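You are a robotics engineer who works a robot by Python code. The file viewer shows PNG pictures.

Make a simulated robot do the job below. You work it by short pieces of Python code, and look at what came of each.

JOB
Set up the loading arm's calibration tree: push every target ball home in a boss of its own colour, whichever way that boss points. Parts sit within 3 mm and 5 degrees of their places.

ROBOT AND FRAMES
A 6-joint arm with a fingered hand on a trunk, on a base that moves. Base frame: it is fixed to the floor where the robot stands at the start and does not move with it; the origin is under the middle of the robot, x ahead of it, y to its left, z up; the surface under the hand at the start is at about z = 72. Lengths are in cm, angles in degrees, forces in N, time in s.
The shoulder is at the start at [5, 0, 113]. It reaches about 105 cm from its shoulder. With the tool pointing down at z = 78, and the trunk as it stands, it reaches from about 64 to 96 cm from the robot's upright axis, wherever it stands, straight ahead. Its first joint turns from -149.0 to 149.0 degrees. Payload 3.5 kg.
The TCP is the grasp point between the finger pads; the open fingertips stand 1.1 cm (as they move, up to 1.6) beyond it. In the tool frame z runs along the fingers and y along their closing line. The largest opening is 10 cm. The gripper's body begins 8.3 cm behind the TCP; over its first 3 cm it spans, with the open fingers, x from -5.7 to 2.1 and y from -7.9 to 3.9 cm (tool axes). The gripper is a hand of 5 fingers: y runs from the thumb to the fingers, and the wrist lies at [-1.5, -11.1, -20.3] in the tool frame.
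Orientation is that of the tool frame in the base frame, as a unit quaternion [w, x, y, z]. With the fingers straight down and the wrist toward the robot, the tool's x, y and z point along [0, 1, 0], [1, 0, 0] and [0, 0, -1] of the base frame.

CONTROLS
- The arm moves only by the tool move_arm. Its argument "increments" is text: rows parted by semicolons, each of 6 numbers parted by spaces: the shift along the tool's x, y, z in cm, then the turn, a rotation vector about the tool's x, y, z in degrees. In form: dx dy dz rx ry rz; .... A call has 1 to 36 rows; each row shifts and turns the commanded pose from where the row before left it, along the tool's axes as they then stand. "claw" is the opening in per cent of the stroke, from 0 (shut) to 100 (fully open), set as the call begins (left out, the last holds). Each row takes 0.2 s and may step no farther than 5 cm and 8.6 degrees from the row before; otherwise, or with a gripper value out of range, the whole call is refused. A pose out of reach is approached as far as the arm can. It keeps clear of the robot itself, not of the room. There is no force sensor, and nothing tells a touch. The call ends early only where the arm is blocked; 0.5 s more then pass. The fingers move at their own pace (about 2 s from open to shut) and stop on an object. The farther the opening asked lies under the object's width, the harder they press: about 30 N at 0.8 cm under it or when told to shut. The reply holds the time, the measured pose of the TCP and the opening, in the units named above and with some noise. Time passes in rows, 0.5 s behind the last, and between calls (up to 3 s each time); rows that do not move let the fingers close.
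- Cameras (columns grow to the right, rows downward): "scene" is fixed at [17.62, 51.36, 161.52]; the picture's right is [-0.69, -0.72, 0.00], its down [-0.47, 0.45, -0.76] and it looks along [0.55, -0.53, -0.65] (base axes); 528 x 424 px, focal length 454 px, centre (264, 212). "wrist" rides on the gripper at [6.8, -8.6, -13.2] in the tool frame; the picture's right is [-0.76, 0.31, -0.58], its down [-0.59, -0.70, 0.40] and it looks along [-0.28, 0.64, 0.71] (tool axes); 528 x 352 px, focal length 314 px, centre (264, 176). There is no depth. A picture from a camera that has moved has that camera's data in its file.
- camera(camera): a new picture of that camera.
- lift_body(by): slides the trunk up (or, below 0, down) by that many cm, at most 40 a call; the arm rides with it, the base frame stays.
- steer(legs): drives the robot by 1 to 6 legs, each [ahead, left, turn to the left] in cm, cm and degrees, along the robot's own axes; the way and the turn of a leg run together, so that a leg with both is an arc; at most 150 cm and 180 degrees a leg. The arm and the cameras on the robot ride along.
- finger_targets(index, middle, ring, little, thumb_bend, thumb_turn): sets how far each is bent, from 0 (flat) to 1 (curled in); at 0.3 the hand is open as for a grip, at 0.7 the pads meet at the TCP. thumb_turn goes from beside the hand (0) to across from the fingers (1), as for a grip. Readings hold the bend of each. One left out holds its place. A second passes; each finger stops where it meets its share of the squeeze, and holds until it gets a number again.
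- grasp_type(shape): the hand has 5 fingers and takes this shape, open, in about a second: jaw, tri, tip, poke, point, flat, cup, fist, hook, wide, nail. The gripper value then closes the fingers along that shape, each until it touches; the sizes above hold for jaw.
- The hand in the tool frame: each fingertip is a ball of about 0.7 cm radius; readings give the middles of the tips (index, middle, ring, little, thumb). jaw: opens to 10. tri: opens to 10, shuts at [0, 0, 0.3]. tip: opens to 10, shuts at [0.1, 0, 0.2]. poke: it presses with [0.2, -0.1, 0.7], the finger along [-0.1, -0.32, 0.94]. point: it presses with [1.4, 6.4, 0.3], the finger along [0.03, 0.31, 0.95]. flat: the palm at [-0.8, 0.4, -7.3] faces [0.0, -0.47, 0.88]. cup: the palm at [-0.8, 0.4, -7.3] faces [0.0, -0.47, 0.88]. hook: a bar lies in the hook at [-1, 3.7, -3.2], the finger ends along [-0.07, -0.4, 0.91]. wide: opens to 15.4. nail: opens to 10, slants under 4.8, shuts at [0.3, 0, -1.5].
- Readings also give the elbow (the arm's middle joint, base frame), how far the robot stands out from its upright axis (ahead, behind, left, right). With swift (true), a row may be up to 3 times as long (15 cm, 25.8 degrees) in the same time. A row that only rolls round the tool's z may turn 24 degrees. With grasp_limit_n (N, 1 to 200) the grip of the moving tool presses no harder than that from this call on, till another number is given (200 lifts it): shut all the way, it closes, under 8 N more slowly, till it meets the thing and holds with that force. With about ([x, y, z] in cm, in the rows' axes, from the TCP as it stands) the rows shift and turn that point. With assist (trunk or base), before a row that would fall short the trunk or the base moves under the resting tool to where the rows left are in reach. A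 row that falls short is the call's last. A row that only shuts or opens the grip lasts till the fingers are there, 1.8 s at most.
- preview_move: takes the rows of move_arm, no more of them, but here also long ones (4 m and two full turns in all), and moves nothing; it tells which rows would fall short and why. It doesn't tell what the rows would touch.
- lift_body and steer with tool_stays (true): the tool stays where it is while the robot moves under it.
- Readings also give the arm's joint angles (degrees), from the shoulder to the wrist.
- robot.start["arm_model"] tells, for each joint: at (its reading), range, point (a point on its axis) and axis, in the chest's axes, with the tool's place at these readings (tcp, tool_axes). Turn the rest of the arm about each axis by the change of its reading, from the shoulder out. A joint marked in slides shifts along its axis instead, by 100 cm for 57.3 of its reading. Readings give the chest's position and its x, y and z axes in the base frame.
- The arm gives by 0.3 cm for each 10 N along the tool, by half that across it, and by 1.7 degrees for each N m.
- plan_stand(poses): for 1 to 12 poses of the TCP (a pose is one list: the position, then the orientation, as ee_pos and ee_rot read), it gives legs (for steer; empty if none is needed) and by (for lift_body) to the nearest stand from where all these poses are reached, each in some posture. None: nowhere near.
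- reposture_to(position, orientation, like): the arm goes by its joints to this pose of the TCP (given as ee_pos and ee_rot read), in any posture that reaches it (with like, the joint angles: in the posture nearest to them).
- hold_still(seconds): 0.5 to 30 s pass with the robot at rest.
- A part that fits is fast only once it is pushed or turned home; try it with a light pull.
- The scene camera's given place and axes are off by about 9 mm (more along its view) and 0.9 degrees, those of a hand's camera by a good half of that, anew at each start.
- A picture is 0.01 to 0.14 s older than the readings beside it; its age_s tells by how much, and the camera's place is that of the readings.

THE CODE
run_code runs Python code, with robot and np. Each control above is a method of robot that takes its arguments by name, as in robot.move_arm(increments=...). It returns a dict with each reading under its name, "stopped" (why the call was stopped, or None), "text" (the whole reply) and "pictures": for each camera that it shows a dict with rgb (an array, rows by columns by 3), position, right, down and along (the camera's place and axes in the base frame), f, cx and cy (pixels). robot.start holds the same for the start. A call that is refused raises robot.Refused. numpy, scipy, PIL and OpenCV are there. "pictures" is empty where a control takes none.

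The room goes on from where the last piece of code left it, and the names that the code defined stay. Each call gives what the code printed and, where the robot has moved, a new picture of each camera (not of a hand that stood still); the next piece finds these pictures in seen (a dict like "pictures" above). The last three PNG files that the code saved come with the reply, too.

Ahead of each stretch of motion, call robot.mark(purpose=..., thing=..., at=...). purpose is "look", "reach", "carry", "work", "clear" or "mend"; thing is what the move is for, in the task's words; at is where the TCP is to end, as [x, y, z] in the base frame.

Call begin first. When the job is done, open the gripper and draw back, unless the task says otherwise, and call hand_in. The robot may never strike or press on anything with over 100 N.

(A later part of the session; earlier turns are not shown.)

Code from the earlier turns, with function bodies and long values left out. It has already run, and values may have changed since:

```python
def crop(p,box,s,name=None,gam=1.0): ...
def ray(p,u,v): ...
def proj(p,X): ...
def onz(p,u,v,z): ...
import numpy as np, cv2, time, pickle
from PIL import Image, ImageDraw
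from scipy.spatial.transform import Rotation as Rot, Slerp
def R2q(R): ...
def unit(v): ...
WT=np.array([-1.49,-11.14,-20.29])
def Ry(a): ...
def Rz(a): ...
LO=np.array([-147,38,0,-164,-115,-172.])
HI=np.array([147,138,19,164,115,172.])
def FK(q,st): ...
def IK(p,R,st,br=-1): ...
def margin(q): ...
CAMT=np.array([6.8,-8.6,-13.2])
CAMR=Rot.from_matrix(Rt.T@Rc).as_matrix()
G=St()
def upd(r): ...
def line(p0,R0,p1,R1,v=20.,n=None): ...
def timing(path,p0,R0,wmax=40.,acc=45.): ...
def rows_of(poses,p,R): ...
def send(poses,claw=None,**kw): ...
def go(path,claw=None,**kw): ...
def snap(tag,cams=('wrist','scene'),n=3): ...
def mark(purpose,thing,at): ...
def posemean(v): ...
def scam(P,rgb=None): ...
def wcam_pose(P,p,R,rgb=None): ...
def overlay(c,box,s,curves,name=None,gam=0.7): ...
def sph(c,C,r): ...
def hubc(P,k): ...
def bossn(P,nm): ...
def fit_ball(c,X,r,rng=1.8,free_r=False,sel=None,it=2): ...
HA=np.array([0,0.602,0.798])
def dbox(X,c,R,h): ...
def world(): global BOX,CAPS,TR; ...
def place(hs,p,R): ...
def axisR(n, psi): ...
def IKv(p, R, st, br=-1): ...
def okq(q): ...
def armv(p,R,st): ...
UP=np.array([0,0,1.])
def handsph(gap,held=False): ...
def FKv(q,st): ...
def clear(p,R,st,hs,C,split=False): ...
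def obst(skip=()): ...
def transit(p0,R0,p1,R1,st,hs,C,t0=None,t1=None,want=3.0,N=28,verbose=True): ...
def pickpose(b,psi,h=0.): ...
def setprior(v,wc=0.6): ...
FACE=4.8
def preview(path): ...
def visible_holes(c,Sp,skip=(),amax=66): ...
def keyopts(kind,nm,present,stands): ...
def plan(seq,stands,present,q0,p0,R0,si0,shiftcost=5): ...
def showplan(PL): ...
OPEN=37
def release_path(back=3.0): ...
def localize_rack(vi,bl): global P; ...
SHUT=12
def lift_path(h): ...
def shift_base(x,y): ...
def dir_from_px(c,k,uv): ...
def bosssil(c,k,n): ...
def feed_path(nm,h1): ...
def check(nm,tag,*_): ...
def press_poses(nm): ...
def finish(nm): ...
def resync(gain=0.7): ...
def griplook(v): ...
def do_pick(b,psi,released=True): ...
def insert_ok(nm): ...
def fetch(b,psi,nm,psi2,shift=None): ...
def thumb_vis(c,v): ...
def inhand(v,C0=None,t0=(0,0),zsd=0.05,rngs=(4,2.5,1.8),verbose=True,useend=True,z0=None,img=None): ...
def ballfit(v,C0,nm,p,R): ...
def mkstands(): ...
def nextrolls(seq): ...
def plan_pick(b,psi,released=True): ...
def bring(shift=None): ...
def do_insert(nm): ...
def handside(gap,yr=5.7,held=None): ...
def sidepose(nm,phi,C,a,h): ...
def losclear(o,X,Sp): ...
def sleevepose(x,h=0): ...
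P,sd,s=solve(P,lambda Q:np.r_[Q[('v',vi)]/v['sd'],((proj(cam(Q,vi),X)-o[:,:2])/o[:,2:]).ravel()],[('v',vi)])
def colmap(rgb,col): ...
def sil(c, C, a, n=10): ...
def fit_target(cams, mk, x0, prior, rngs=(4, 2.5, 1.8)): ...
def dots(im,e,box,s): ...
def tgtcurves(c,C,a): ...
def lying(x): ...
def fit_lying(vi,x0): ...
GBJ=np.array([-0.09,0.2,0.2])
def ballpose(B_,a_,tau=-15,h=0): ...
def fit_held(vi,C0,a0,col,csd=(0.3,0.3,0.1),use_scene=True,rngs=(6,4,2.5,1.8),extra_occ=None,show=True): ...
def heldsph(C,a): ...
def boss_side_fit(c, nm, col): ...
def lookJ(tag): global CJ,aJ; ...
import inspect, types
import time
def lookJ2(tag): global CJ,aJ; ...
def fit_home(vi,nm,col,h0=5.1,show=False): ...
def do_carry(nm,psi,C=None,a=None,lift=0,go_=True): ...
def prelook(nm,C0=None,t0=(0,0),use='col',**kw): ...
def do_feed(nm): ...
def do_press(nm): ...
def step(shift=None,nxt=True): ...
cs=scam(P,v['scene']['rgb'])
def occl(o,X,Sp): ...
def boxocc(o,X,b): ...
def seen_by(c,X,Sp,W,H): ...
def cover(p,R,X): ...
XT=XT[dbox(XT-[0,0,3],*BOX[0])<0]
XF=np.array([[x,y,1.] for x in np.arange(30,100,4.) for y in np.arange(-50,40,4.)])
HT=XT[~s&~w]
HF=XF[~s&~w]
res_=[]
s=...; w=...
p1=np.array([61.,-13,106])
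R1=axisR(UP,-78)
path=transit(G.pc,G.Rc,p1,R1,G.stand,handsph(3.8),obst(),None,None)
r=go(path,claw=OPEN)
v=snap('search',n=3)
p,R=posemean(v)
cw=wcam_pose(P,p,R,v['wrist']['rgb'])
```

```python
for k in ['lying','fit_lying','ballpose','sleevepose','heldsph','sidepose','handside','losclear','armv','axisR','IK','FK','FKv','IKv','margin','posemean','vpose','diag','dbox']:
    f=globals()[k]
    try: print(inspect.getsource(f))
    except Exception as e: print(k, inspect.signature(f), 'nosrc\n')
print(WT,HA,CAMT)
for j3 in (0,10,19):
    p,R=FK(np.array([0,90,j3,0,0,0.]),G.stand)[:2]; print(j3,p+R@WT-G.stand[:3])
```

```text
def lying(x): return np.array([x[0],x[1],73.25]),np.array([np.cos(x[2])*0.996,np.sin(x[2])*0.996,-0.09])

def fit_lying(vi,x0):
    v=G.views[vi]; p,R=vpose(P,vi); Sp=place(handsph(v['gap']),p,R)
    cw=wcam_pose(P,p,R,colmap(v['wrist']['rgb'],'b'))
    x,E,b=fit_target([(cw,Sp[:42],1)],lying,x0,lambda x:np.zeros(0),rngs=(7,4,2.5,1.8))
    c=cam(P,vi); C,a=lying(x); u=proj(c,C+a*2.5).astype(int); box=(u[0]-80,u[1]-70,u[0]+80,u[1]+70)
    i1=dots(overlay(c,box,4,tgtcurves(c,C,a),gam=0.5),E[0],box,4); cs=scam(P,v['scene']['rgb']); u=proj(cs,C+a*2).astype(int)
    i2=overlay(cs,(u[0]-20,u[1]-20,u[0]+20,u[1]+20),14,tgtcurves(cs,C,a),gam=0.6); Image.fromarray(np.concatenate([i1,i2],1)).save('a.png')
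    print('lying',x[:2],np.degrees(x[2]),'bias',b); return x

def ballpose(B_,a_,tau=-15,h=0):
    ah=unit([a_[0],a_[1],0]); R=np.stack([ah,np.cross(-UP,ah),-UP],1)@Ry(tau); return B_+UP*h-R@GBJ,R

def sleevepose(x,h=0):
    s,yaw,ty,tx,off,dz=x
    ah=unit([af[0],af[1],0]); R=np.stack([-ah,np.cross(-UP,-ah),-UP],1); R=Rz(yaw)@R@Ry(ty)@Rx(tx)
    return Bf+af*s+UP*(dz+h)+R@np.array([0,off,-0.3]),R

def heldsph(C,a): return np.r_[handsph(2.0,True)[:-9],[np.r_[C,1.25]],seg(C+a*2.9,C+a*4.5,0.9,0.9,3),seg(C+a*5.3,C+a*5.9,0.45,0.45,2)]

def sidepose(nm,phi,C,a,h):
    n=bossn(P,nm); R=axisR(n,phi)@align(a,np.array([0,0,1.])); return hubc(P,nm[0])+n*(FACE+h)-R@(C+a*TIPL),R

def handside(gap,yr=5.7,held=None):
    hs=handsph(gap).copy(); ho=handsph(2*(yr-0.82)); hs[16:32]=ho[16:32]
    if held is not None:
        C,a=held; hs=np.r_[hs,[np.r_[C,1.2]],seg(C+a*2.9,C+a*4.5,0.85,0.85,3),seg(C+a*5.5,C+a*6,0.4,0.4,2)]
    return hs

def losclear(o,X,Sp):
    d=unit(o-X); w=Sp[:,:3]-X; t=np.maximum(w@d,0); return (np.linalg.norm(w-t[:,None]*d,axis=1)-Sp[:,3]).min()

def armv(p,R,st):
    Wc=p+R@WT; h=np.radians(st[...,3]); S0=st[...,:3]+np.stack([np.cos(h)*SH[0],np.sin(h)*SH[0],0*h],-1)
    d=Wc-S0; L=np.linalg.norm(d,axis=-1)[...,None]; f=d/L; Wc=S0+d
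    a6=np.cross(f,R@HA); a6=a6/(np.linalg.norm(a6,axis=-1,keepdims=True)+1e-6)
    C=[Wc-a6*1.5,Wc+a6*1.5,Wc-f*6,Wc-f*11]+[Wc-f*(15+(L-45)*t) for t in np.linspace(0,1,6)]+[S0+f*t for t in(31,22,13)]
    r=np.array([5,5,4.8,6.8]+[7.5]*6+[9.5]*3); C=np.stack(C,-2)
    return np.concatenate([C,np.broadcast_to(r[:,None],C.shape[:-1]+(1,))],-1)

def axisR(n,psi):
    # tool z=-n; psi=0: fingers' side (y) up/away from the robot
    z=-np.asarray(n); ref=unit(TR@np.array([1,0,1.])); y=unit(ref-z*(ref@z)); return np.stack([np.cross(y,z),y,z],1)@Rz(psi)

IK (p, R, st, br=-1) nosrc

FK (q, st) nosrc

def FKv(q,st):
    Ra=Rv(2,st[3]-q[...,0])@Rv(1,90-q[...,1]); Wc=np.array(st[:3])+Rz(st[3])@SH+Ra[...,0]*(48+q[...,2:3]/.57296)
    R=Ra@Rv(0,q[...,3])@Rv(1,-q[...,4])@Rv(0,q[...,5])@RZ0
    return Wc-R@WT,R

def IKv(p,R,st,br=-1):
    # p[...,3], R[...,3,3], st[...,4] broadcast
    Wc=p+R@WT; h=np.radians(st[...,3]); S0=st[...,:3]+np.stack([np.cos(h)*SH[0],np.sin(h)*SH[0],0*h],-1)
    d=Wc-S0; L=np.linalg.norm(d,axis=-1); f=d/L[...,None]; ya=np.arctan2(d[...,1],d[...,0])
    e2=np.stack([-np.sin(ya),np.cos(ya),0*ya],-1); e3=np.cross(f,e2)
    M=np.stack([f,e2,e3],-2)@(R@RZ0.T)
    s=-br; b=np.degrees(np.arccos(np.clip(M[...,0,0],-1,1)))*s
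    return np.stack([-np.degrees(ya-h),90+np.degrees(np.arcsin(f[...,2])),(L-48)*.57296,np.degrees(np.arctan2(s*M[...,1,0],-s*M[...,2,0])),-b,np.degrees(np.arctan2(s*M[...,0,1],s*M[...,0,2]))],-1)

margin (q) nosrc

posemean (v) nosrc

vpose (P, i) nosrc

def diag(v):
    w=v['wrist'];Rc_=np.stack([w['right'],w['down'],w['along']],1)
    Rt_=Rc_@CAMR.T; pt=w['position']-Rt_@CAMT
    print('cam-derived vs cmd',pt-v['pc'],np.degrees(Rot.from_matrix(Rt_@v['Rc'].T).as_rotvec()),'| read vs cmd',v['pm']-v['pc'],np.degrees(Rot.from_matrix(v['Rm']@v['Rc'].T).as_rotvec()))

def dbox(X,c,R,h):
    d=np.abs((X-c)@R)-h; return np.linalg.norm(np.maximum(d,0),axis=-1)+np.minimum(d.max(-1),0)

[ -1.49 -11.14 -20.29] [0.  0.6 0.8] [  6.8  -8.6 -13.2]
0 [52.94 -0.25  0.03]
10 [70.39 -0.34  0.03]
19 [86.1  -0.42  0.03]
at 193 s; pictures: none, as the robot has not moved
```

```python
print(GBJ)
def cross_opts(nm,st,tau,brs=(-1,1),step=10,minc=0.6):
    a=np.array([np.cos(np.radians(4.6-tau-4.6+0)),0,0.]); Rr=np.stack([np.array([1,0,0.]),np.cross(-UP,[1,0,0.]),-UP],1)@Ry(tau); a=Rr.T@np.array([0.996,0,-0.09]); C=GBJ
    hs=handsph(2.0,True)[:-9]; ho=handsph(3.8); out=[]
    for phi in range(-180,180,step):
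        PR=[sidepose(nm,phi,C,a,h) for h in(3,0.5,-1.8)]; p=np.array([x[0] for x in PR]); R=np.array([x[1] for x in PR])
        cl=clear(p,R,st,hs,obst()).min(); po=p[2]+bossn(P,nm)*0.5; co=clear(np.array([po,po-R[2][:,2]*3]),R[:2],st,ho,obst()).min()
        for br in brs:
            q=IKv(p,R,st,br); m=np.minimum(q-LO,HI-q).min()
            if m>0.5 and cl>minc:
                Sp=np.r_[place(hs,p[1],R[1]),armv(p[1],R[1],st)]; F=hubc(P,nm[0])+bossn(P,nm)*FACE
                los=min(losclear(cs['position'],F+bossn(P,nm)*s,Sp) for s in(0.5,2.5))
                cw=wcam_pose(P,p[1],R[1],v['wrist']['rgb']); nh=visible_holes(cw,Sp[:42],skip=[])
                out.append((phi,br,round(cl,1),round(co,1),round(los,1),q[2].round(0).tolist(),R[1][:,2].round(2).tolist(),nh))
    return a,out
for st in (G.stand,np.array([2,6,112.95,0]),np.array([1.07,-14.25,100,-0.3])):
    a,o=cross_opts('L.b',st,-15); print(st,a)
    for x in o: print('  ',x)
```

```text
[-0.09  0.2   0.2 ]
[  1.07 -14.25 112.95  -0.29] [ 0.99  0.   -0.17]
   (-140, -1, np.float64(2.5), np.float64(2.1), np.float64(0.8), [-16.0, 79.0, 14.0, 89.0, -77.0, 116.0], [0.31, 0.85, 0.44], ['L.y'])
   (-140, 1, np.float64(2.5), np.float64(2.1), np.float64(0.8), [-16.0, 79.0, 14.0, -91.0, 77.0, -64.0], [0.31, 0.85, 0.44], ['L.y'])
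   (-130, -1, np.float64(2.5), np.float64(3.2), np.float64(0.7), [-17.0, 76.0, 13.0, 99.0, -72.0, 110.0], [0.39, 0.74, 0.54], ['L.y'])
   (-130, 1, np.float64(2.5), np.float64(3.2), np.float64(0.7), [-17.0, 76.0, 13.0, -81.0, 72.0, -70.0], [0.39, 0.74, 0.54], ['L.y'])
   (-120, -1, np.float64(2.5), np.float64(3.3), np.float64(0.5), [-19.0, 73.0, 13.0, 111.0, -67.0, 101.0], [0.46, 0.62, 0.64], ['L.y'])
   (-120, 1, np.float64(2.5), np.float64(3.3), np.float64(0.5), [-19.0, 73.0, 13.0, -69.0, 67.0, -79.0], [0.46, 0.62, 0.64], ['L.y'])
   (-110, -1, np.float64(2.5), np.float64(2.2), np.float64(0.4), [-21.0, 71.0, 12.0, 124.0, -64.0, 92.0], [0.51, 0.47, 0.72], ['L.y', 'L.w'])
   (-110, 1, np.float64(2.5), np.float64(2.2), np.float64(0.4), [-21.0, 71.0, 12.0, -56.0, 64.0, -88.0], [0.51, 0.47, 0.72], ['L.y', 'L.w'])
   (-100, -1, np.float64(2.5), np.float64(2.3), np.float64(0.2), [-24.0, 68.0, 12.0, 137.0, -63.0, 82.0], [0.54, 0.31, 0.78], ['L.w'])
   (-100, 1, np.float64(2.5), np.float64(2.3), np.float64(0.2), [-24.0, 68.0, 12.0, -43.0, 63.0, -98.0], [0.54, 0.31, 0.78], ['L.w'])
[  2.     6.   112.95   0.  ] [ 0.99  0.   -0.17]
   (-140, -1, np.float64(2.5), np.float64(2.1), np.float64(0.8), [1.0, 78.0, 12.0, 86.0, -94.0, 115.0], [0.31, 0.85, 0.44], ['L.y'])
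   (-140, 1, np.float64(2.5), np.float64(2.1), np.float64(0.8), [1.0, 78.0, 12.0, -94.0, 94.0, -65.0], [0.31, 0.85, 0.44], ['L.y'])
   (-130, -1, np.float64(2.5), np.float64(3.2), np.float64(0.7), [0.0, 75.0, 11.0, 95.0, -88.0, 111.0], [0.39, 0.74, 0.54], ['L.y'])
   (-130, 1, np.float64(2.5), np.float64(3.2), np.float64(0.7), [0.0, 75.0, 11.0, -85.0, 88.0, -69.0], [0.39, 0.74, 0.54], ['L.y'])
   (-120, -1, np.float64(2.5), np.float64(3.3), np.float64(0.5), [-1.0, 72.0, 10.0, 104.0, -84.0, 106.0], [0.46, 0.62, 0.64], ['L.y'])
   (-120, 1, np.float64(2.5), np.float64(3.3), np.float64(0.5), [-1.0, 72.0, 10.0, -76.0, 84.0, -74.0], [0.46, 0.62, 0.64], ['L.y'])
   (-110, -1, np.float64(2.5), np.float64(2.1), np.float64(0.4), [-3.0, 69.0, 10.0, 115.0, -80.0, 99.0], [0.51, 0.47, 0.72], ['L.y', 'L.w'])
   (-110, 1, np.float64(2.5), np.float64(2.1), np.float64(0.4), [-3.0, 69.0, 10.0, -65.0, 80.0, -81.0], [0.51, 0.47, 0.72], ['L.y', 'L.w'])
   (-100, -1, np.float64(2.5), np.float64(2.1), np.float64(0.2), [-5.0, 66.0, 9.0, 127.0, -77.0, 92.0], [0.54, 0.31, 0.78], ['L.w'])
   (-100, 1, np.float64(2.5), np.float64(2.1), np.float64(0.2), [-5.0, 66.0, 9.0, -53.0, 77.0, -88.0], [0.54, 0.31, 0.78], ['L.w'])
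   (-40, -1, np.float64(1.8), np.float64(1.4), np.float64(-0.2), [-26.0, 63.0, 13.0, -162.0, -88.0, 53.0], [0.3, -0.64, 0.71], ['L.w', 'L.g2'])
   (-40, 1, np.float64(1.8), np.float64(1.4), np.float64(-0.2), [-26.0, 63.0, 13.0, 18.0, 88.0, -127.0], [0.3, -0.64, 0.71], ['L.w', 'L.g2'])
   (-30, -1, np.float64(2.5), np.float64(2.0), np.float64(-0.4), [-29.0, 64.0, 14.0, -152.0, -93.0, 49.0], [0.21, -0.75, 0.62], ['L.w', 'L.g2'])
   (-30, 1, np.float64(2.5), np.float64(2.0), np.float64(-0.4), [-29.0, 64.0, 14.0, 28.0, 93.0, -131.0], [0.21, -0.75, 0.62], ['L.w', 'L.g2'])
   (-20, -1, np.float64(2.5), np.float64(3.3), np.float64(-0.5), [-31.0, 66.0, 16.0, -144.0, -98.0, 46.0], [0.1, -0.85, 0.52], ['L.g2', 'M.g'])
   (-20, 1, np.float64(2.5), np.float64(3.3), np.float64(-0.5), [-31.0, 66.0, 16.0, 36.0, 98.0, -134.0], [0.1, -0.85, 0.52], ['L.g2', 'M.g'])
   (-10, -1, np.float64(2.5), np.float64(3.3), np.float64(-0.6), [-32.0, 68.0, 17.0, -136.0, -104.0, 43.0], [-0.01, -0.91, 0.41], ['L.g2'])
   (-10, 1, np.float64(2.5), np.float64(3.3), np.float64(-0.6), [-32.0, 68.0, 17.0, 44.0, 104.0, -137.0], [-0.01, -0.91, 0.41], ['L.g2'])
   (0, -1, np.float64(2.5), np.float64(3.3), np.float64(-0.5), [-33.0, 70.0, 18.0, -129.0, -109.0, 42.0], [-0.13, -0.95, 0.29], ['L.g2'])
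   (0, 1, np.float64(2.5), np.float64(3.3), np.float64(-0.5), [-33.0, 70.0, 18.0, 51.0, 109.0, -138.0], [-0.13, -0.95, 0.29], ['L.g2'])
[  1.07 -14.25 100.    -0.3 ] [ 0.99  0.   -0.17]
   (-140, -1, np.float64(2.5), np.float64(2.1), np.float64(0.8), [-16.0, 89.0, 13.0, 87.0, -78.0, 127.0], [0.31, 0.85, 0.44], ['L.y'])
   (-140, 1, np.float64(2.5), np.float64(2.1), np.float64(0.8), [-16.0, 89.0, 13.0, -93.0, 78.0, -53.0], [0.31, 0.85, 0.44], ['L.y'])
   (-130, -1, np.float64(2.5), np.float64(3.2), np.float64(0.7), [-17.0, 86.0, 12.0, 96.0, -70.0, 121.0], [0.39, 0.74, 0.54], ['L.y'])
   (-130, 1, np.float64(2.5), np.float64(3.2), np.float64(0.7), [-17.0, 86.0, 12.0, -84.0, 70.0, -59.0], [0.39, 0.74, 0.54], ['L.y'])
   (-120, -1, np.float64(2.5), np.float64(3.3), np.float64(0.5), [-19.0, 84.0, 11.0, 106.0, -64.0, 113.0], [0.46, 0.62, 0.64], ['L.y'])
   (-120, 1, np.float64(2.5), np.float64(3.3), np.float64(0.5), [-19.0, 84.0, 11.0, -74.0, 64.0, -67.0], [0.46, 0.62, 0.64], ['L.y'])
   (-110, -1, np.float64(2.5), np.float64(2.1), np.float64(0.4), [-21.0, 81.0, 10.0, 119.0, -59.0, 103.0], [0.51, 0.47, 0.72], ['L.y', 'L.w'])
   (-110, 1, np.float64(2.5), np.float64(2.1), np.float64(0.4), [-21.0, 81.0, 10.0, -61.0, 59.0, -77.0], [0.51, 0.47, 0.72], ['L.y', 'L.w'])
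   (-100, -1, np.float64(2.5), np.float64(2.1), np.float64(0.2), [-24.0, 79.0, 10.0, 133.0, -56.0, 91.0], [0.54, 0.31, 0.78], ['L.w'])
   (-100, 1, np.float64(2.5), np.float64(2.1), np.float64(0.2), [-24.0, 79.0, 10.0, -47.0, 56.0, -89.0], [0.54, 0.31, 0.78], ['L.w'])
at 193 s; pictures: none, as the robot has not moved
```

```python
p,R=posemean(v); G.pc,G.Rc=p.copy(),R.copy()
def selfgap(p,R,st):
    Sp=armv(p,R,st)[...,2:,:]; c=p+R@(CAMT-CAMR[:,2]*1.2); return (np.linalg.norm(Sp[...,:3]-c[...,None,:],axis=-1)-Sp[...,3]-2.4).min(-1)
print('cam-forearm gap now',selfgap(G.pc,G.Rc,G.stand),'at a pick',selfgap(*pickpose('B81',-50),G.stand))
Bf=np.array([50.1,10.6,1.25]); af=np.array([np.cos(np.radians(208)),np.sin(np.radians(208)),0])
pf,Rf=ballpose(Bf,af,-15)
for dz in (0,-30,-40,-50,-60):
    st=G.stand+[0,0,dz,0]; print(dz,IK(pf,Rf,st).round(1),'selfgap %.1f'%selfgap(pf,Rf,st))
r=robot.plan_stand(poses=[list(map(float,np.r_[pf,R2q(Rf)])),list(map(float,np.r_[pf+UP*12,R2q(Rf)]))]); print(r['text'])
r=robot.preview_move(increments='0 0 -2 0 0 0'); print(r['text'])
```

```text
cam-forearm gap now -2.6357128672787975 at a pick 1.1956995688194314
0 [ -16.1   27.5   31.7   65.3  -44.  -162.7] selfgap 7.0
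-30 [ -16.1   37.8   17.1   56.8  -49.  -150.3] selfgap 6.2
-40 [ -16.1   42.8   12.8   53.4  -51.9 -145. ] selfgap 5.8
-50 [ -16.1   48.9    8.8   49.8  -55.7 -139. ] selfgap 5.2
-60 [ -16.1   56.5    5.3   46.4  -60.8 -132.4] selfgap 4.5
legs: []
by: -50.0
would fall short: row 1 (row 1: the arm would meet the robot's body; short by 2.1 cm and 0.0 degrees; the last pose is in reach with the trunk moved by 5.0 cm; with assist the robot looks for a place from which the rows are in reach)
fingertips at the last pose, as now bent (base frame): [[64.2, -1.4, 105.7], [65.9, -1.4, 105.9], [67.5, -1.4, 106.6], [68.8, -1.1, 108.0], [64.7, -6.5, 106.2]]
at 193 s; pictures: scene, wrist
```

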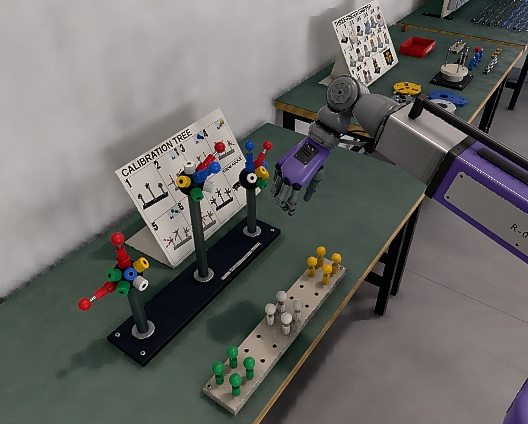

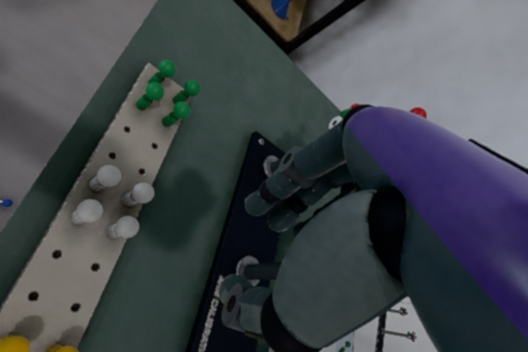

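```python
import re,ast
def tipsat(row):
    r=robot.preview_move(increments=row); m=re.search(r'base frame\): (\[\[.*\]\])',r['text']); return np.array(ast.literal_eval(m.group(1)))
def cmdpose():
    T=[]
    for ax in range(3):
        for s in(1,-1):
            d=[0,0,0]; d[ax]=100*s; T.append(tipsat('%g %g %g 0 0 0'%tuple(d)).mean(0))
    T=np.array(T); M=np.stack([(T[0]-T[1]),(T[2]-T[3]),(T[4]-T[5])],1)/200; U,_,Vt=np.linalg.svd(M); R=U@Vt
    return T.mean(0)-R@np.mean(G.tips,0),R
t0=time.time(); pc_,Rc_=cmdpose(); print(pc_,G.pc,np.degrees(Rot.from_matrix(Rc_@G.Rc.T).as_rotvec()),time.time()-t0)
```

```text
[ 65.01  -4.01 104.36] [ 65.01  -4.16 104.2 ] [-0.16  0.15 -0.12] 6.449312210083008
at 193 s; pictures: scene, wrist
```

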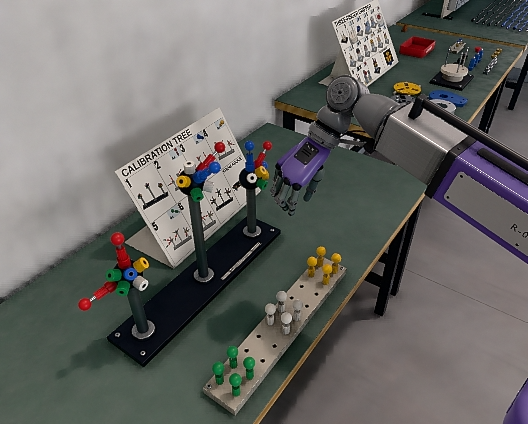

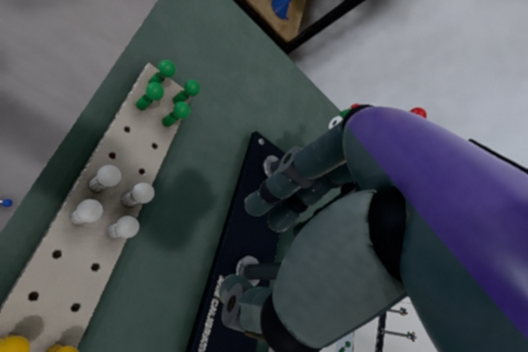

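```python
G.pc,G.Rc=pc_,Rc_
src=inspect.getsource(transit).replace("return np.r_[D.ravel(),","sg=selfgap(p,R,np.broadcast_to(st,(len(p),4))); sg=np.maximum(np.minimum(0,np.minimum(sg[0]+0.1*s0[:,0],sg[-1]+0.1*s1[:,0]))-sg,0)*8\n        return np.r_[sg,D.ravel(),")
src=src.replace("selfgap(","selfgapv(")
def selfgapv(p,R,st):
    Sp=armv(p,R,st)[...,2:,:]; c=p+R@(CAMT-CAMR[:,2]*1.2); return (np.linalg.norm(Sp[...,:3]-c[...,None,:],axis=-1)-Sp[...,3]-2.4).min(-1)
transit_src=src; exec(src)
BOX0=list(BOX)
BOX.append((BOX[0][0]-[0,0,7],BOX[0][1],np.array([35.,100,6])))   # frame under the top
opts=[]
for j1 in range(-52,-24,3):
  for j2 in (56,60,64):
    Wc=FKv(np.array([j1,j2,1.0,0,0,0.]),G.stand); Wc=Wc[0]+Wc[1]@WT
    R=Rz(-j1-16-8)@Rf; p=Wc-R@WT
    cl=[clear((p-UP*dz)[None],R[None],G.stand-[0,0,dz,0],handsph(3.8),obst()).min() for dz in np.arange(0,51,2.5)]
    opts.append((j1,j2,round(min(cl),1),p.round(1).tolist(),IK(p,R,G.stand).round(0).tolist()))
for o in opts: print(o)
```

```text
(-52, 56, np.float64(13.8), [24.5, 27.5, 65.2], [-52.0, 56.0, 1.0, 48.0, -56.0, -128.0])
(-52, 60, np.float64(12.4), [25.6, 28.9, 68.1], [-52.0, 60.0, 1.0, 46.0, -58.0, -124.0])
(-52, 64, np.float64(11.1), [26.6, 30.2, 71.2], [-52.0, 64.0, 1.0, 45.0, -61.0, -121.0])
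(-49, 56, np.float64(12.5), [26.6, 26.5, 65.2], [-49.0, 56.0, 1.0, 48.0, -56.0, -128.0])
(-49, 60, np.float64(11.0), [27.8, 27.9, 68.1], [-49.0, 60.0, 1.0, 46.0, -58.0, -124.0])
(-49, 64, np.float64(9.6), [28.9, 29.1, 71.2], [-49.0, 64.0, 1.0, 45.0, -61.0, -121.0])
(-46, 56, np.float64(11.3), [28.7, 25.3, 65.2], [-46.0, 56.0, 1.0, 48.0, -56.0, -128.0])
(-46, 60, np.float64(9.7), [30.0, 26.7, 68.1], [-46.0, 60.0, 1.0, 46.0, -58.0, -124.0])
(-46, 64, np.float64(8.3), [31.1, 27.8, 71.2], [-46.0, 64.0, 1.0, 45.0, -61.0, -121.0])
(-43, 56, np.float64(10.1), [30.8, 24.1, 65.2], [-43.0, 56.0, 1.0, 48.0, -56.0, -128.0])
(-43, 60, np.float64(8.5), [32.1, 25.4, 68.1], [-43.0, 60.0, 1.0, 46.0, -58.0, -124.0])
(-43, 64, np.float64(7.0), [33.3, 26.5, 71.2], [-43.0, 64.0, 1.0, 45.0, -61.0, -121.0])
(-40, 56, np.float64(9.0), [32.7, 22.8, 65.2], [-40.0, 56.0, 1.0, 48.0, -56.0, -128.0])
(-40, 60, np.float64(7.4), [34.2, 23.9, 68.1], [-40.0, 60.0, 1.0, 46.0, -58.0, -124.0])
(-40, 64, np.float64(5.9), [35.4, 25.0, 71.2], [-40.0, 64.0, 1.0, 45.0, -61.0, -121.0])
(-37, 56, np.float64(7.9), [34.6, 21.3, 65.2], [-37.0, 56.0, 1.0, 48.0, -56.0, -128.0])
(-37, 60, np.float64(6.3), [36.1, 22.4, 68.1], [-37.0, 60.0, 1.0, 46.0, -58.0, -124.0])
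(-37, 64, np.float64(4.8), [37.4, 23.4, 71.2], [-37.0, 64.0, 1.0, 45.0, -61.0, -121.0])
(-34, 56, np.float64(6.9), [36.5, 19.8, 65.2], [-34.0, 56.0, 1.0, 48.0, -56.0, -128.0])
(-34, 60, np.float64(5.3), [38.0, 20.8, 68.1], [-34.0, 60.0, 1.0, 46.0, -58.0, -124.0])
(-34, 64, np.float64(3.9), [39.3, 21.7, 71.2], [-34.0, 64.0, 1.0, 45.0, -61.0, -121.0])
(-31, 56, np.float64(6.0), [38.2, 18.1, 65.2], [-31.0, 56.0, 1.0, 48.0, -56.0, -128.0])
(-31, 60, np.float64(4.4), [39.8, 19.1, 68.1], [-31.0, 60.0, 1.0, 46.0, -58.0, -124.0])
(-31, 64, np.float64(3.0), [41.2, 19.9, 71.2], [-31.0, 64.0, 1.0, 45.0, -61.0, -121.0])
(-28, 56, np.float64(5.3), [39.9, 16.4, 65.2], [-28.0, 56.0, 1.0, 48.0, -56.0, -128.0])
(-28, 60, np.float64(3.6), [41.5, 17.2, 68.1], [-28.0, 60.0, 1.0, 46.0, -58.0, -124.0])
(-28, 64, np.float64(2.2), [42.9, 18.0, 71.2], [-28.0, 64.0, 1.0, 45.0, -61.0, -121.0])
(-25, 56, np.float64(4.6), [41.4, 14.6, 65.2], [-25.0, 56.0, 1.0, 48.0, -56.0, -128.0])
(-25, 60, np.float64(2.9), [43.1, 15.3, 68.1], [-25.0, 60.0, 1.0, 46.0, -58.0, -124.0])
(-25, 64, np.float64(1.4), [44.6, 16.0, 71.2], [-25.0, 64.0, 1.0, 45.0, -61.0, -121.0])
at 193 s; pictures: none, as the robot has not moved
```

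```python
j1,j2=-39,62
Wc=FKv(np.array([j1,j2,1.0,0,0,0.]),G.stand); Wc=Wc[0]+Wc[1]@WT
Rm_=Rz(-j1-16-8)@Rf; pm_=Wc-Rm_@WT; print(pm_)
L_=lambda p,R:list(map(float,np.r_[p,R2q(R)]))
for dz in (-50,-54):
    r=robot.plan_stand(poses=[L_(pf,Rf),L_(pm_+UP*dz,Rm_)]); print(dz,r['text'].replace('\n',' '))
path=transit(G.pc,G.Rc,pm_,Rm_,G.stand,handsph(3.8),obst(),None,None,want=5)
poses=timing(path,G.pc,G.Rc); print(len(poses)); rows=rows_of(poses,G.pc,G.Rc); print(type(rows),str(rows)[:200])
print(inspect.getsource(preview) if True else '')
```

```text
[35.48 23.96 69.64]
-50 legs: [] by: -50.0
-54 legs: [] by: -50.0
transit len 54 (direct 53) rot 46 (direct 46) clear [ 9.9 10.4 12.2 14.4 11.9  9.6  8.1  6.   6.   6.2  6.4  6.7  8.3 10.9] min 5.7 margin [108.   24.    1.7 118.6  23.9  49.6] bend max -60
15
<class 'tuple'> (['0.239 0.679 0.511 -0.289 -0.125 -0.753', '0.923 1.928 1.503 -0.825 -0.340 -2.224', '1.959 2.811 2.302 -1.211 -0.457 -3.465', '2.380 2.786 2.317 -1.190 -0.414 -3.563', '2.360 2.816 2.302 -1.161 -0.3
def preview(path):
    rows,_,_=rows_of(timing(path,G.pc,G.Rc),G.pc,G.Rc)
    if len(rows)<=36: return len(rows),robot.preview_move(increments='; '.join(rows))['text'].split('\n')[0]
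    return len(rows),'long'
at 193 s; pictures: scene, wrist
```

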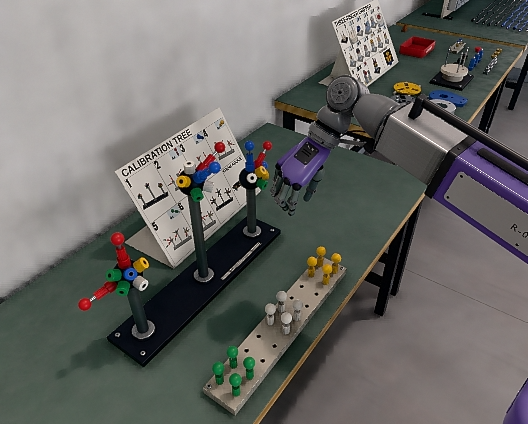

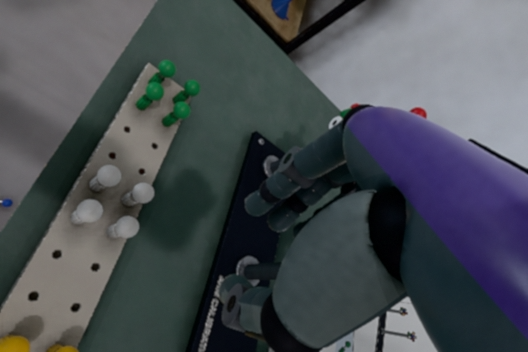

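```python
pv=preview(path); print(pv); assert 'short' not in pv[1]
mark('mend','blue target ball on the floor',pf)
r=go(path); print(r['stopped']); v=snap('gap',n=2); setprior(v)
```

```text
(15, 'every row is in reach')
rows 15 t 197.6 pos [35.61 24.03 69.61] err(tool) [-0.13 -0.04  0.07] rot [0.21 0.12 0.25] gap 3.43 q [ -39.    62.1    0.9   45.4  -59.6 -122. ]  
None
at 198 s; pictures: scene, wrist
```

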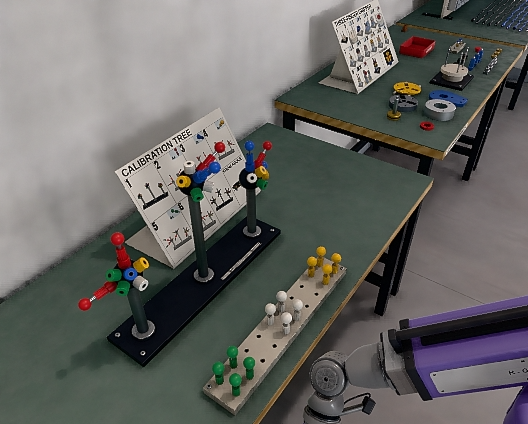

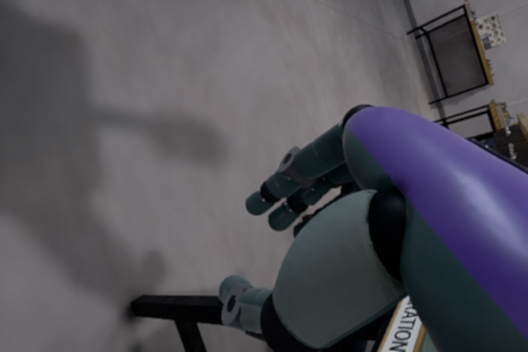

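```python
c0,R0_,h0=BOX[0]; E=np.array([c0+R0_@np.array([-h0[0],t,2]) for t in np.linspace(-70,20,20)])
cs=scam(P,v['scene']['rgb']); Sp=armv(G.pc,G.Rc,G.stand)
overlay(cs,(220,200,528,424),4,[(E,'red'),(E-UP*4,'cyan')]+[(sph(cs,s[:3],s[3]),'yellow') for s in Sp[:6]],'a.png')
p,R=posemean(v); cw=wcam_pose(P,p,R,v['wrist']['rgb']); print('leg foot',onz(cw,133,307,0))
```

```text
leg foot [51.03 50.04  0.  ]
at 198 s; pictures: a.png
```

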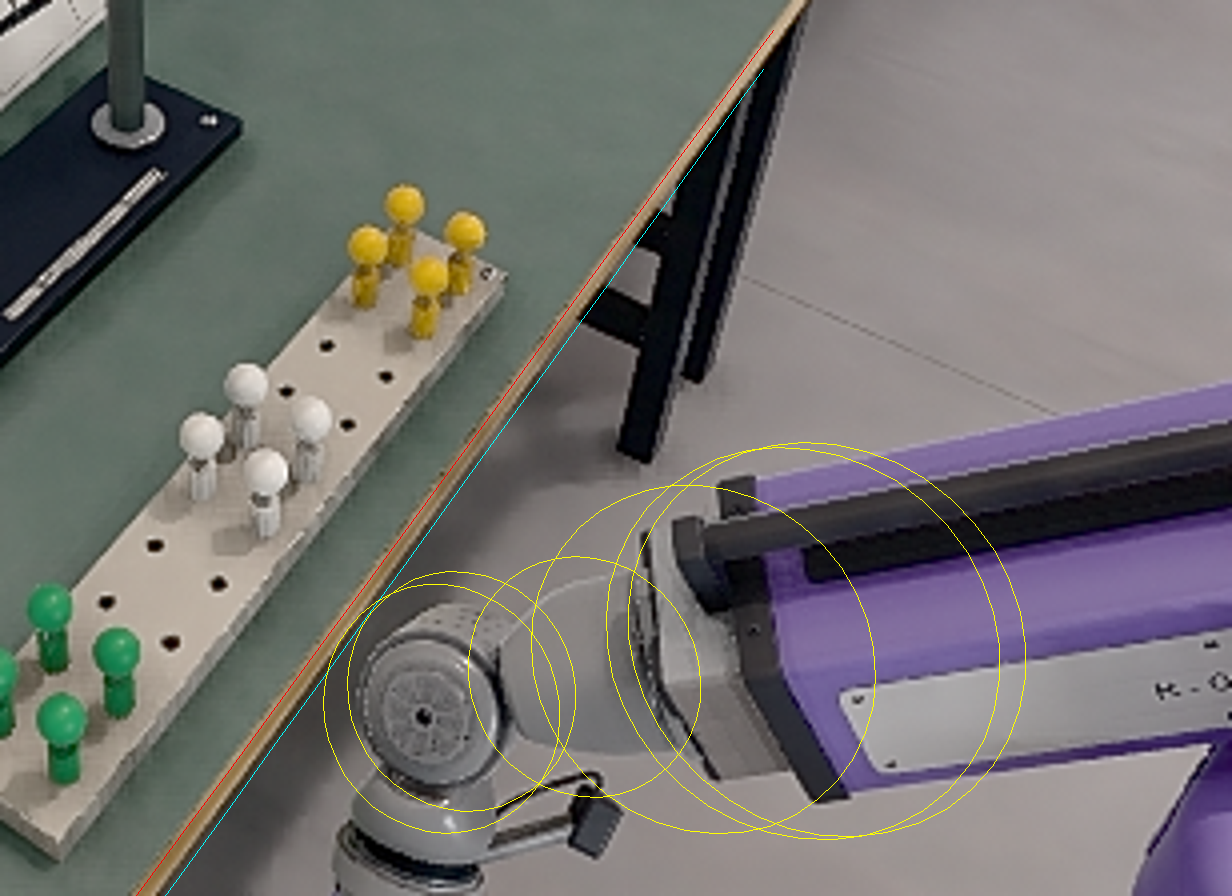

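```python
def trunk(by):
    r=robot.lift_body(by=by); upd(r); print('lift',by,r['stopped'],'t',r['clock'],'chest',G.st,'pos',G.pm,'q',G.q)
    G.stand=G.stand+[0,0,by,0]; G.pc=G.pc+UP*by; return r
G.stand0=G.stand.copy()
r=trunk(-40)
if not r['stopped'] and abs(G.pm[2]-G.pc[2])<1: r=trunk(-10)
v=snap('low',n=2); setprior(v); print(posemean(v)[0],G.pc)
```

```text
lift -40 None t 203.3 chest [  1.01 -14.25  73.06  -0.3 ] pos [35.4  23.8  29.77] q [ -39.1   62.     1.    45.4  -59.8 -122.4]
lift -10 None t 205.2 chest [  0.96 -14.26  62.78  -0.3 ] pos [35.43 23.9  19.77] q [ -39.1   62.4    0.9   45.2  -60.1 -122. ]
[35.47 23.83 19.68] [35.48 23.96 19.64]
at 205 s; pictures: scene, wrist
```

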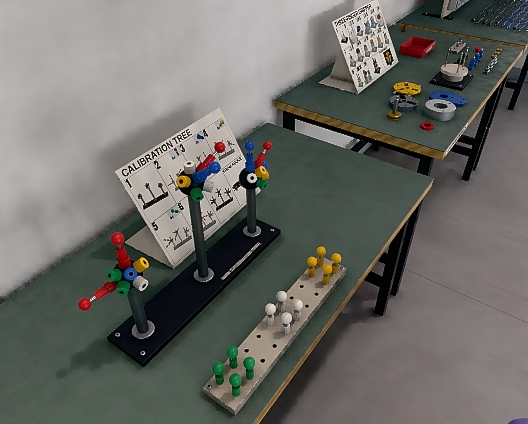

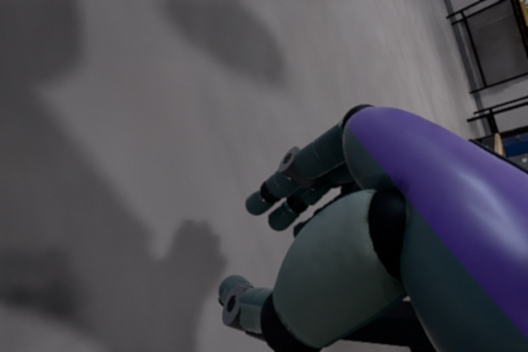

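```python
BOX.append((np.array([50,0,-5.]),np.eye(3),np.array([200,200,5.])))
p1=pf+UP*7
path=transit(G.pc,G.Rc,p1,Rf,G.stand,handsph(3.8),obst(),None,UP,want=3); path=path[:-25]+[(a,b,8.) for a,b,_ in path[-25:]]
pv=preview(path); print(pv); assert 'short' not in pv[1]
r=go(path); print(r['stopped']); v=snap('over floor',n=3); setprior(v,0.3)
Image.fromarray(np.clip(v['wrist']['rgb'],0,255).astype(np.uint8)).resize((1584,1056),Image.LANCZOS).save('b.png')
```

```text
transit len 23 (direct 23) rot 15 (direct 15) clear [15.6 15.7 15.9 16.  15.3 14.5 13.7 12.9 12.1 11.2 10.4  9.6  8.7  7.5] min 7.2 margin [108.   16.1   1.7 116.6  55.2  37.6] bend max -59
(9, 'every row is in reach')
rows 9 t 208.0 pos [50.04 10.42  8.13] err(tool) [0.07 0.07 0.28] rot [ 0.04  0.09 -0.02] gap 3.43 q [ -16.2   54.1    6.3   47.4  -59.1 -134.3]  
None
at 208 s; pictures: scene, wrist, b.png
```

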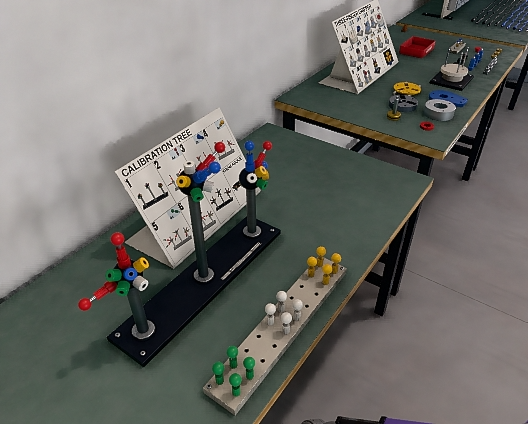

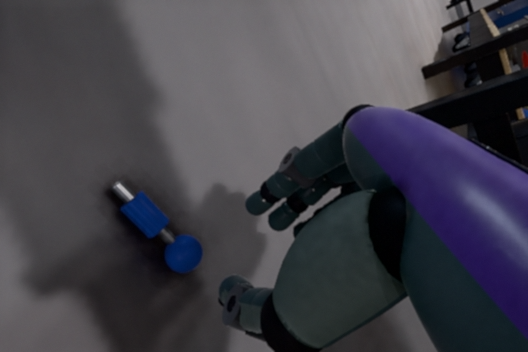

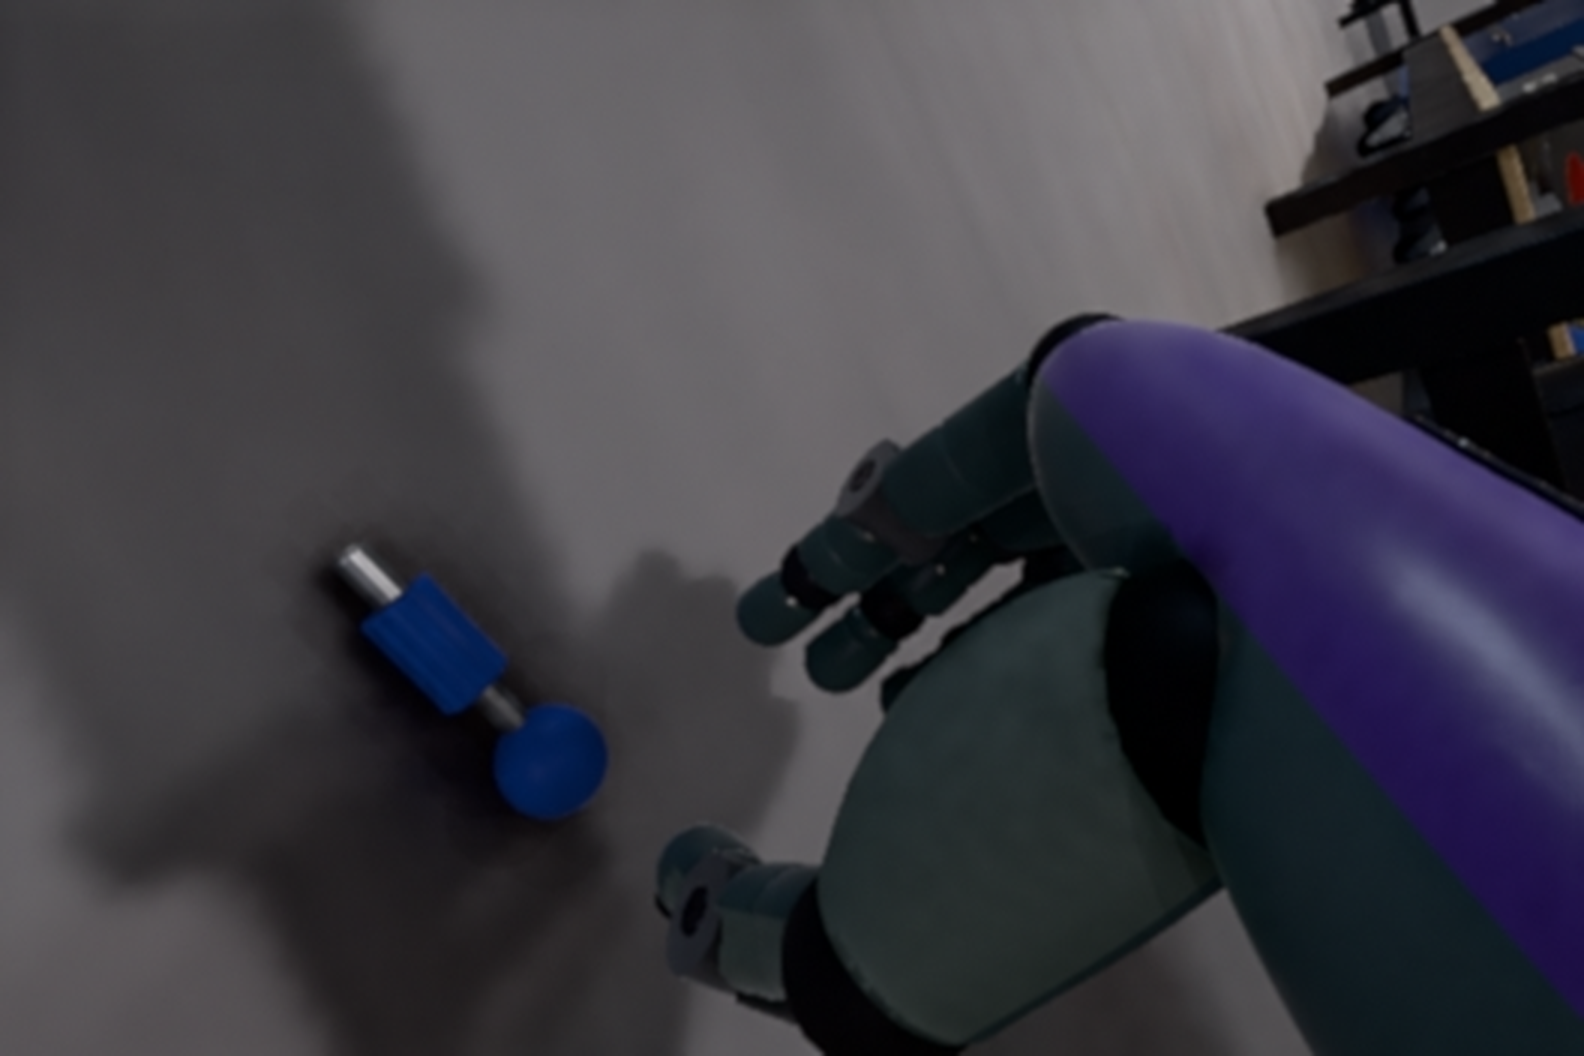

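```python
def lyingF(x): return np.array([x[0],x[1],x[3]]),np.array([np.cos(x[2])*0.996,np.sin(x[2])*0.996,-0.09])
def fit_floor(v,x0,zsd):
    p,R=v['prior']; Sp=place(handsph(v['gap']),p,R); cw=wcam_pose(P,p,R,colmap(v['wrist']['rgb'],'b'))
    x,E,b=fit_target([(cw,Sp[:42],1)],lyingF,x0,lambda x:np.r_[(x[3]-1.22)/zsd],rngs=(7,4,2.5,1.8))
    c=wcam_pose(P,p,R,v['wrist']['rgb']); C,a=lyingF(x); u=proj(c,C+a*2.5).astype(int); box=(u[0]-80,u[1]-70,u[0]+80,u[1]+70)
    dots(overlay(c,box,5,tgtcurves(c,C,a),gam=0.5),E[0],box,5).save('a.png'); print('floor',x[[0,1,3]],np.degrees(x[2]),'bias',b,'in tool',R.T@(C-p)); return x
p,R=v['prior']; cw=wcam_pose(P,p,R,v['wrist']['rgb']); b0=onz(cw,183.5,254,1.22); t0=onz(cw,117,185,0.7); print(b0,t0,np.linalg.norm(b0-t0))
x0=np.r_[b0[:2],np.arctan2(*(t0-b0)[[1,0]]),1.22]
xa=fit_floor(v,x0,5.); xf=fit_floor(v,x0,0.005)
print('true-cmd',p-v['pc'],posemean(v)[0]-v['pc'])
# how the size-based height came out on the table, where the height was known
for i,w_ in enumerate(G.views):
    if 46<i<57: print(i,w_['tag'],w_['pc'].round(1))
```

```text
[50.26 10.76  1.22] [44.36  8.78  0.7 ] 6.24180641784571
floor [50.37 11.1   0.74] -160.73775199065142 bias [0.94] in tool [1.33 0.53 7.36]
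floor [50.26 10.81  1.22] -160.56092476776294 bias [0.7] in tool [1.43 0.32 6.84]
true-cmd [ 0.   -0.01 -0.22] [ 0.   -0.01 -0.32]
47 over fallen [ 73.2 -16.8  77.9]
48 at fallen [ 73.3 -17.1  73.4]
49 sleeve grip [ 73.3 -17.1  73.4]
50 laid [ 72.3 -32.8  73.4]
51 let go [ 72.3 -32.8  73.4]
52 over lying [ 69.4 -30.7  76.9]
53 at ball [ 69.2 -30.8  73.4]
54 ball grip [ 69.2 -30.8  73.4]
55 lift J [ 69.2 -30.8  76.4]
56 pre J [ 90.5 -14.2 105.6]
at 208 s; pictures: a.png
```

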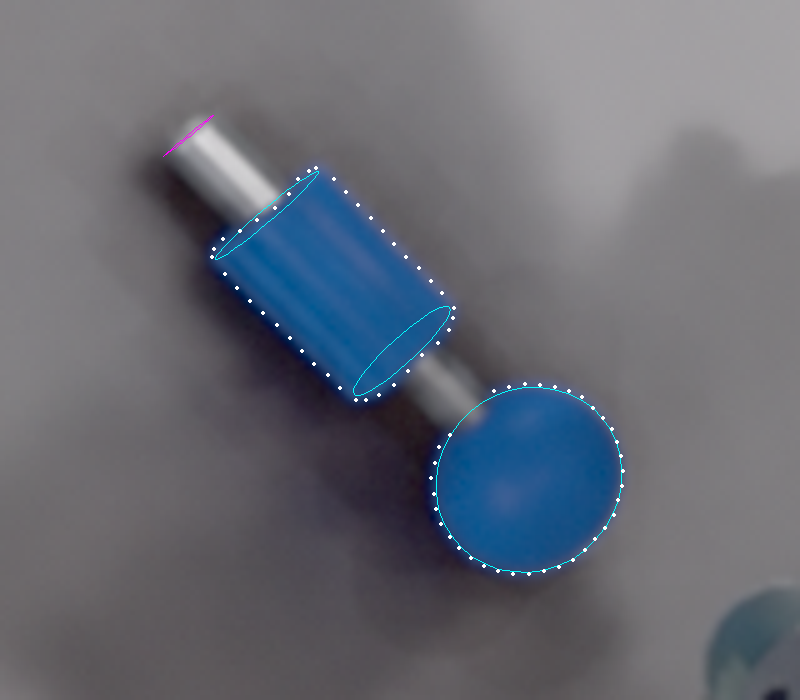

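```python
v1=v; Bf,af=lyingF(xf); pf,Rf=ballpose(Bf,af,-15)
off=np.array([0,0,-0.27]); pg=pf-off
path=line(G.pc,G.Rc,pg+UP*2.2,Rf,v=10)+line(pg+UP*2.2,Rf,pg,Rf,v=3.5)
pv=preview(path); print(pv); assert 'short' not in pv[1]
r=go(path); print(r['stopped']); v=snap('at floor ball',n=3); setprior(v,0.0); setprior(v1,0.0)
def ball_uv(v,X):
    c=wcam_pose(P,np.zeros(3),np.eye(3),colmap(v['wrist']['rgb'],'b')); vis=thumb_vis(c,v)
    uv,_,m,k=fit_ball(c,X,1.22,rng=5,it=1); L=np.linalg.norm(X-c['position'])
    uv,_,m,k=fit_ball(c,c['position']+ray(c,*uv)*L,1.22,rng=2); return uv,m,k,c
p,R=v['prior']; xg=fit_floor(v,xf,0.005); xg2=fit_floor(v,xf,5)
print('true-cmd',p-v['pc'])
```

```text
(7, 'every row is in reach')
rows 7 t 210.2 pos [50.09 10.57  1.57] err(tool) [0.12 0.03 0.06] rot [-0.08 -0.17  0.05] gap 3.43 q [ -16.9   48.3    7.9   53.3  -49.8 -134.3]  
None
floor [50.21 10.72  1.22] -160.4224176963257 bias [0.93] in tool [-0.04  0.17  0.34]
floor [50.34 10.98  0.91] -160.60190239733896 bias [1.26] in tool [-0.15  0.36  0.7 ]
true-cmd [-0.05 -0.05 -0.12]
at 210 s; pictures: scene, wrist, a.png
```

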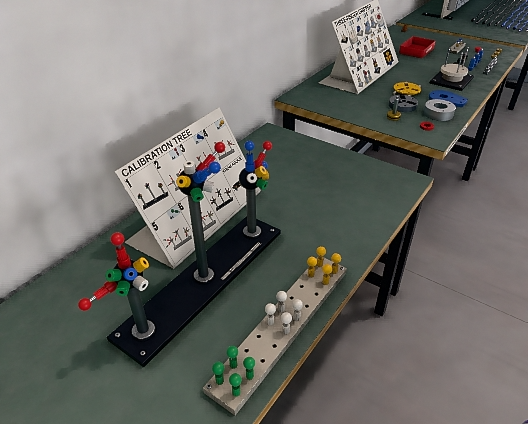

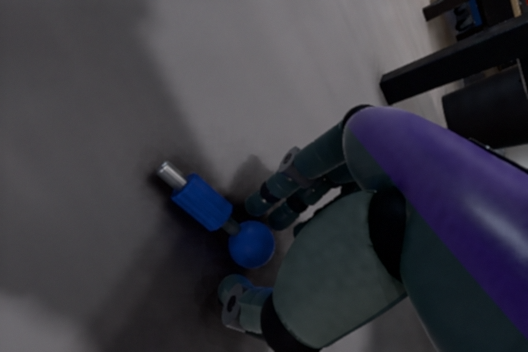

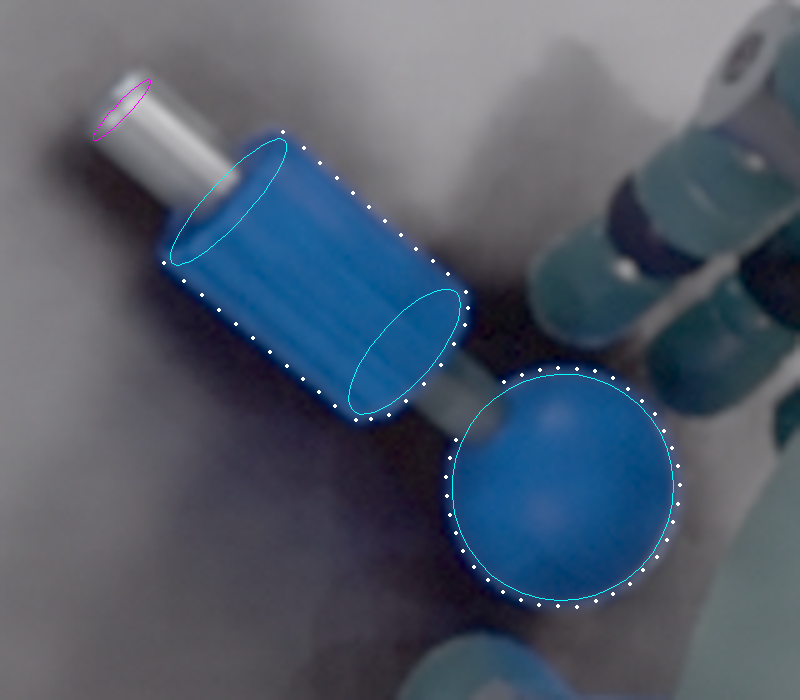

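```python
r=send([(G.pc-UP*0.25,G.Rc)]); r=send([(G.pc,G.Rc)],claw=SHUT); print(G.tips)
v=snap('floor grip',n=3); setprior(v,0.0); p,R=v['prior']; print('true-cmd',p-v['pc'])
xg=fit_floor(v,xf,0.005); xg2=fit_floor(v,xf,5)
for i in (53,54,55):
    w_=G.views[i]; print(w_['tag'],np.round(w_['tips'][[0,1,4]],2).tolist())
    c=wcam_pose(P,np.zeros(3),np.eye(3),colmap(w_['wrist']['rgb'],'b')); Sp=handsph(1.7)
    x,E,b=fit_target([(c,Sp[32:42],1)],lambda x:(x[:3],unit(np.array([1,x[3],x[4]]))),np.r_[GBJ,0,-0.17],lambda x:np.r_[(x[4]+0.17)/0.01]); print('  ',x,b)
c=wcam_pose(P,np.zeros(3),np.eye(3),colmap(v['wrist']['rgb'],'b'))
x,E,b=fit_target([(c,Sp[32:42],1)],lambda x:(x[:3],unit(np.array([1,x[3],x[4]]))),np.r_[GBJ,0,-0.17],lambda x:np.r_[(x[4]+0.17)/0.01]); print('now',x,b)
Image.fromarray(np.concatenate([np.array(crop(wcam_pose(P,p,R,w_['wrist']['rgb']),(150,150,310,310),5,gam=0.55)) for w_ in (G.views[54],v)],1)).save('a.png')
```

```text
rows 1 t 210.8 pos [50.18 10.67  1.35] err(tool) [0.   0.1  0.06] rot [-0.08 -0.17  0.05] gap 3.43 q [ -16.9   48.2    8.    53.4  -49.8 -134.5]  
rows 1 t 212.1 pos [50.18 10.67  1.35] err(tool) [0.   0.1  0.06] rot [-0.08 -0.17  0.05] gap 1.12 q [ -16.9   48.2    8.    53.4  -49.8 -134.5]  
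[[ 1.12  1.41  0.26]
 [-1.11  1.71  0.31]
 [-2.86  0.89 -0.05]
 [-4.18  0.97 -1.11]
 [-0.39 -1.58  0.11]]
true-cmd [ 0.03  0.08 -0.1 ]
floor [50.33 10.98  1.22] -157.40439583859262 bias [0.51] in tool [-0.17  0.27  0.14]
floor [50.15 10.69  1.52] -171.62577278631701 bias [0.01] in tool [ 0.01  0.07 -0.23]
at ball [[0.59, 2.55, 0.33], [-1.12, 2.54, 0.42], [0.0, -2.71, 0.38]]
   [-0.04  0.13  0.29  0.   -0.18] [1.12]
ball grip [[0.61, 1.93, 0.42], [-1.13, 1.5, 0.36], [0.34, -1.38, 0.13]]
   [-0.11  0.58  0.46 -0.03 -0.17] [0.58]
lift J [[0.61, 1.69, 0.35], [-1.13, 1.5, 0.36], [0.0, -1.48, 0.18]]
   [-0.04  0.32  0.16 -0.03 -0.18] [0.51]
now [-0.08  0.18 -0.04 -0.04 -0.17] [0.31]
at 212 s; pictures: scene, wrist, a.png
```

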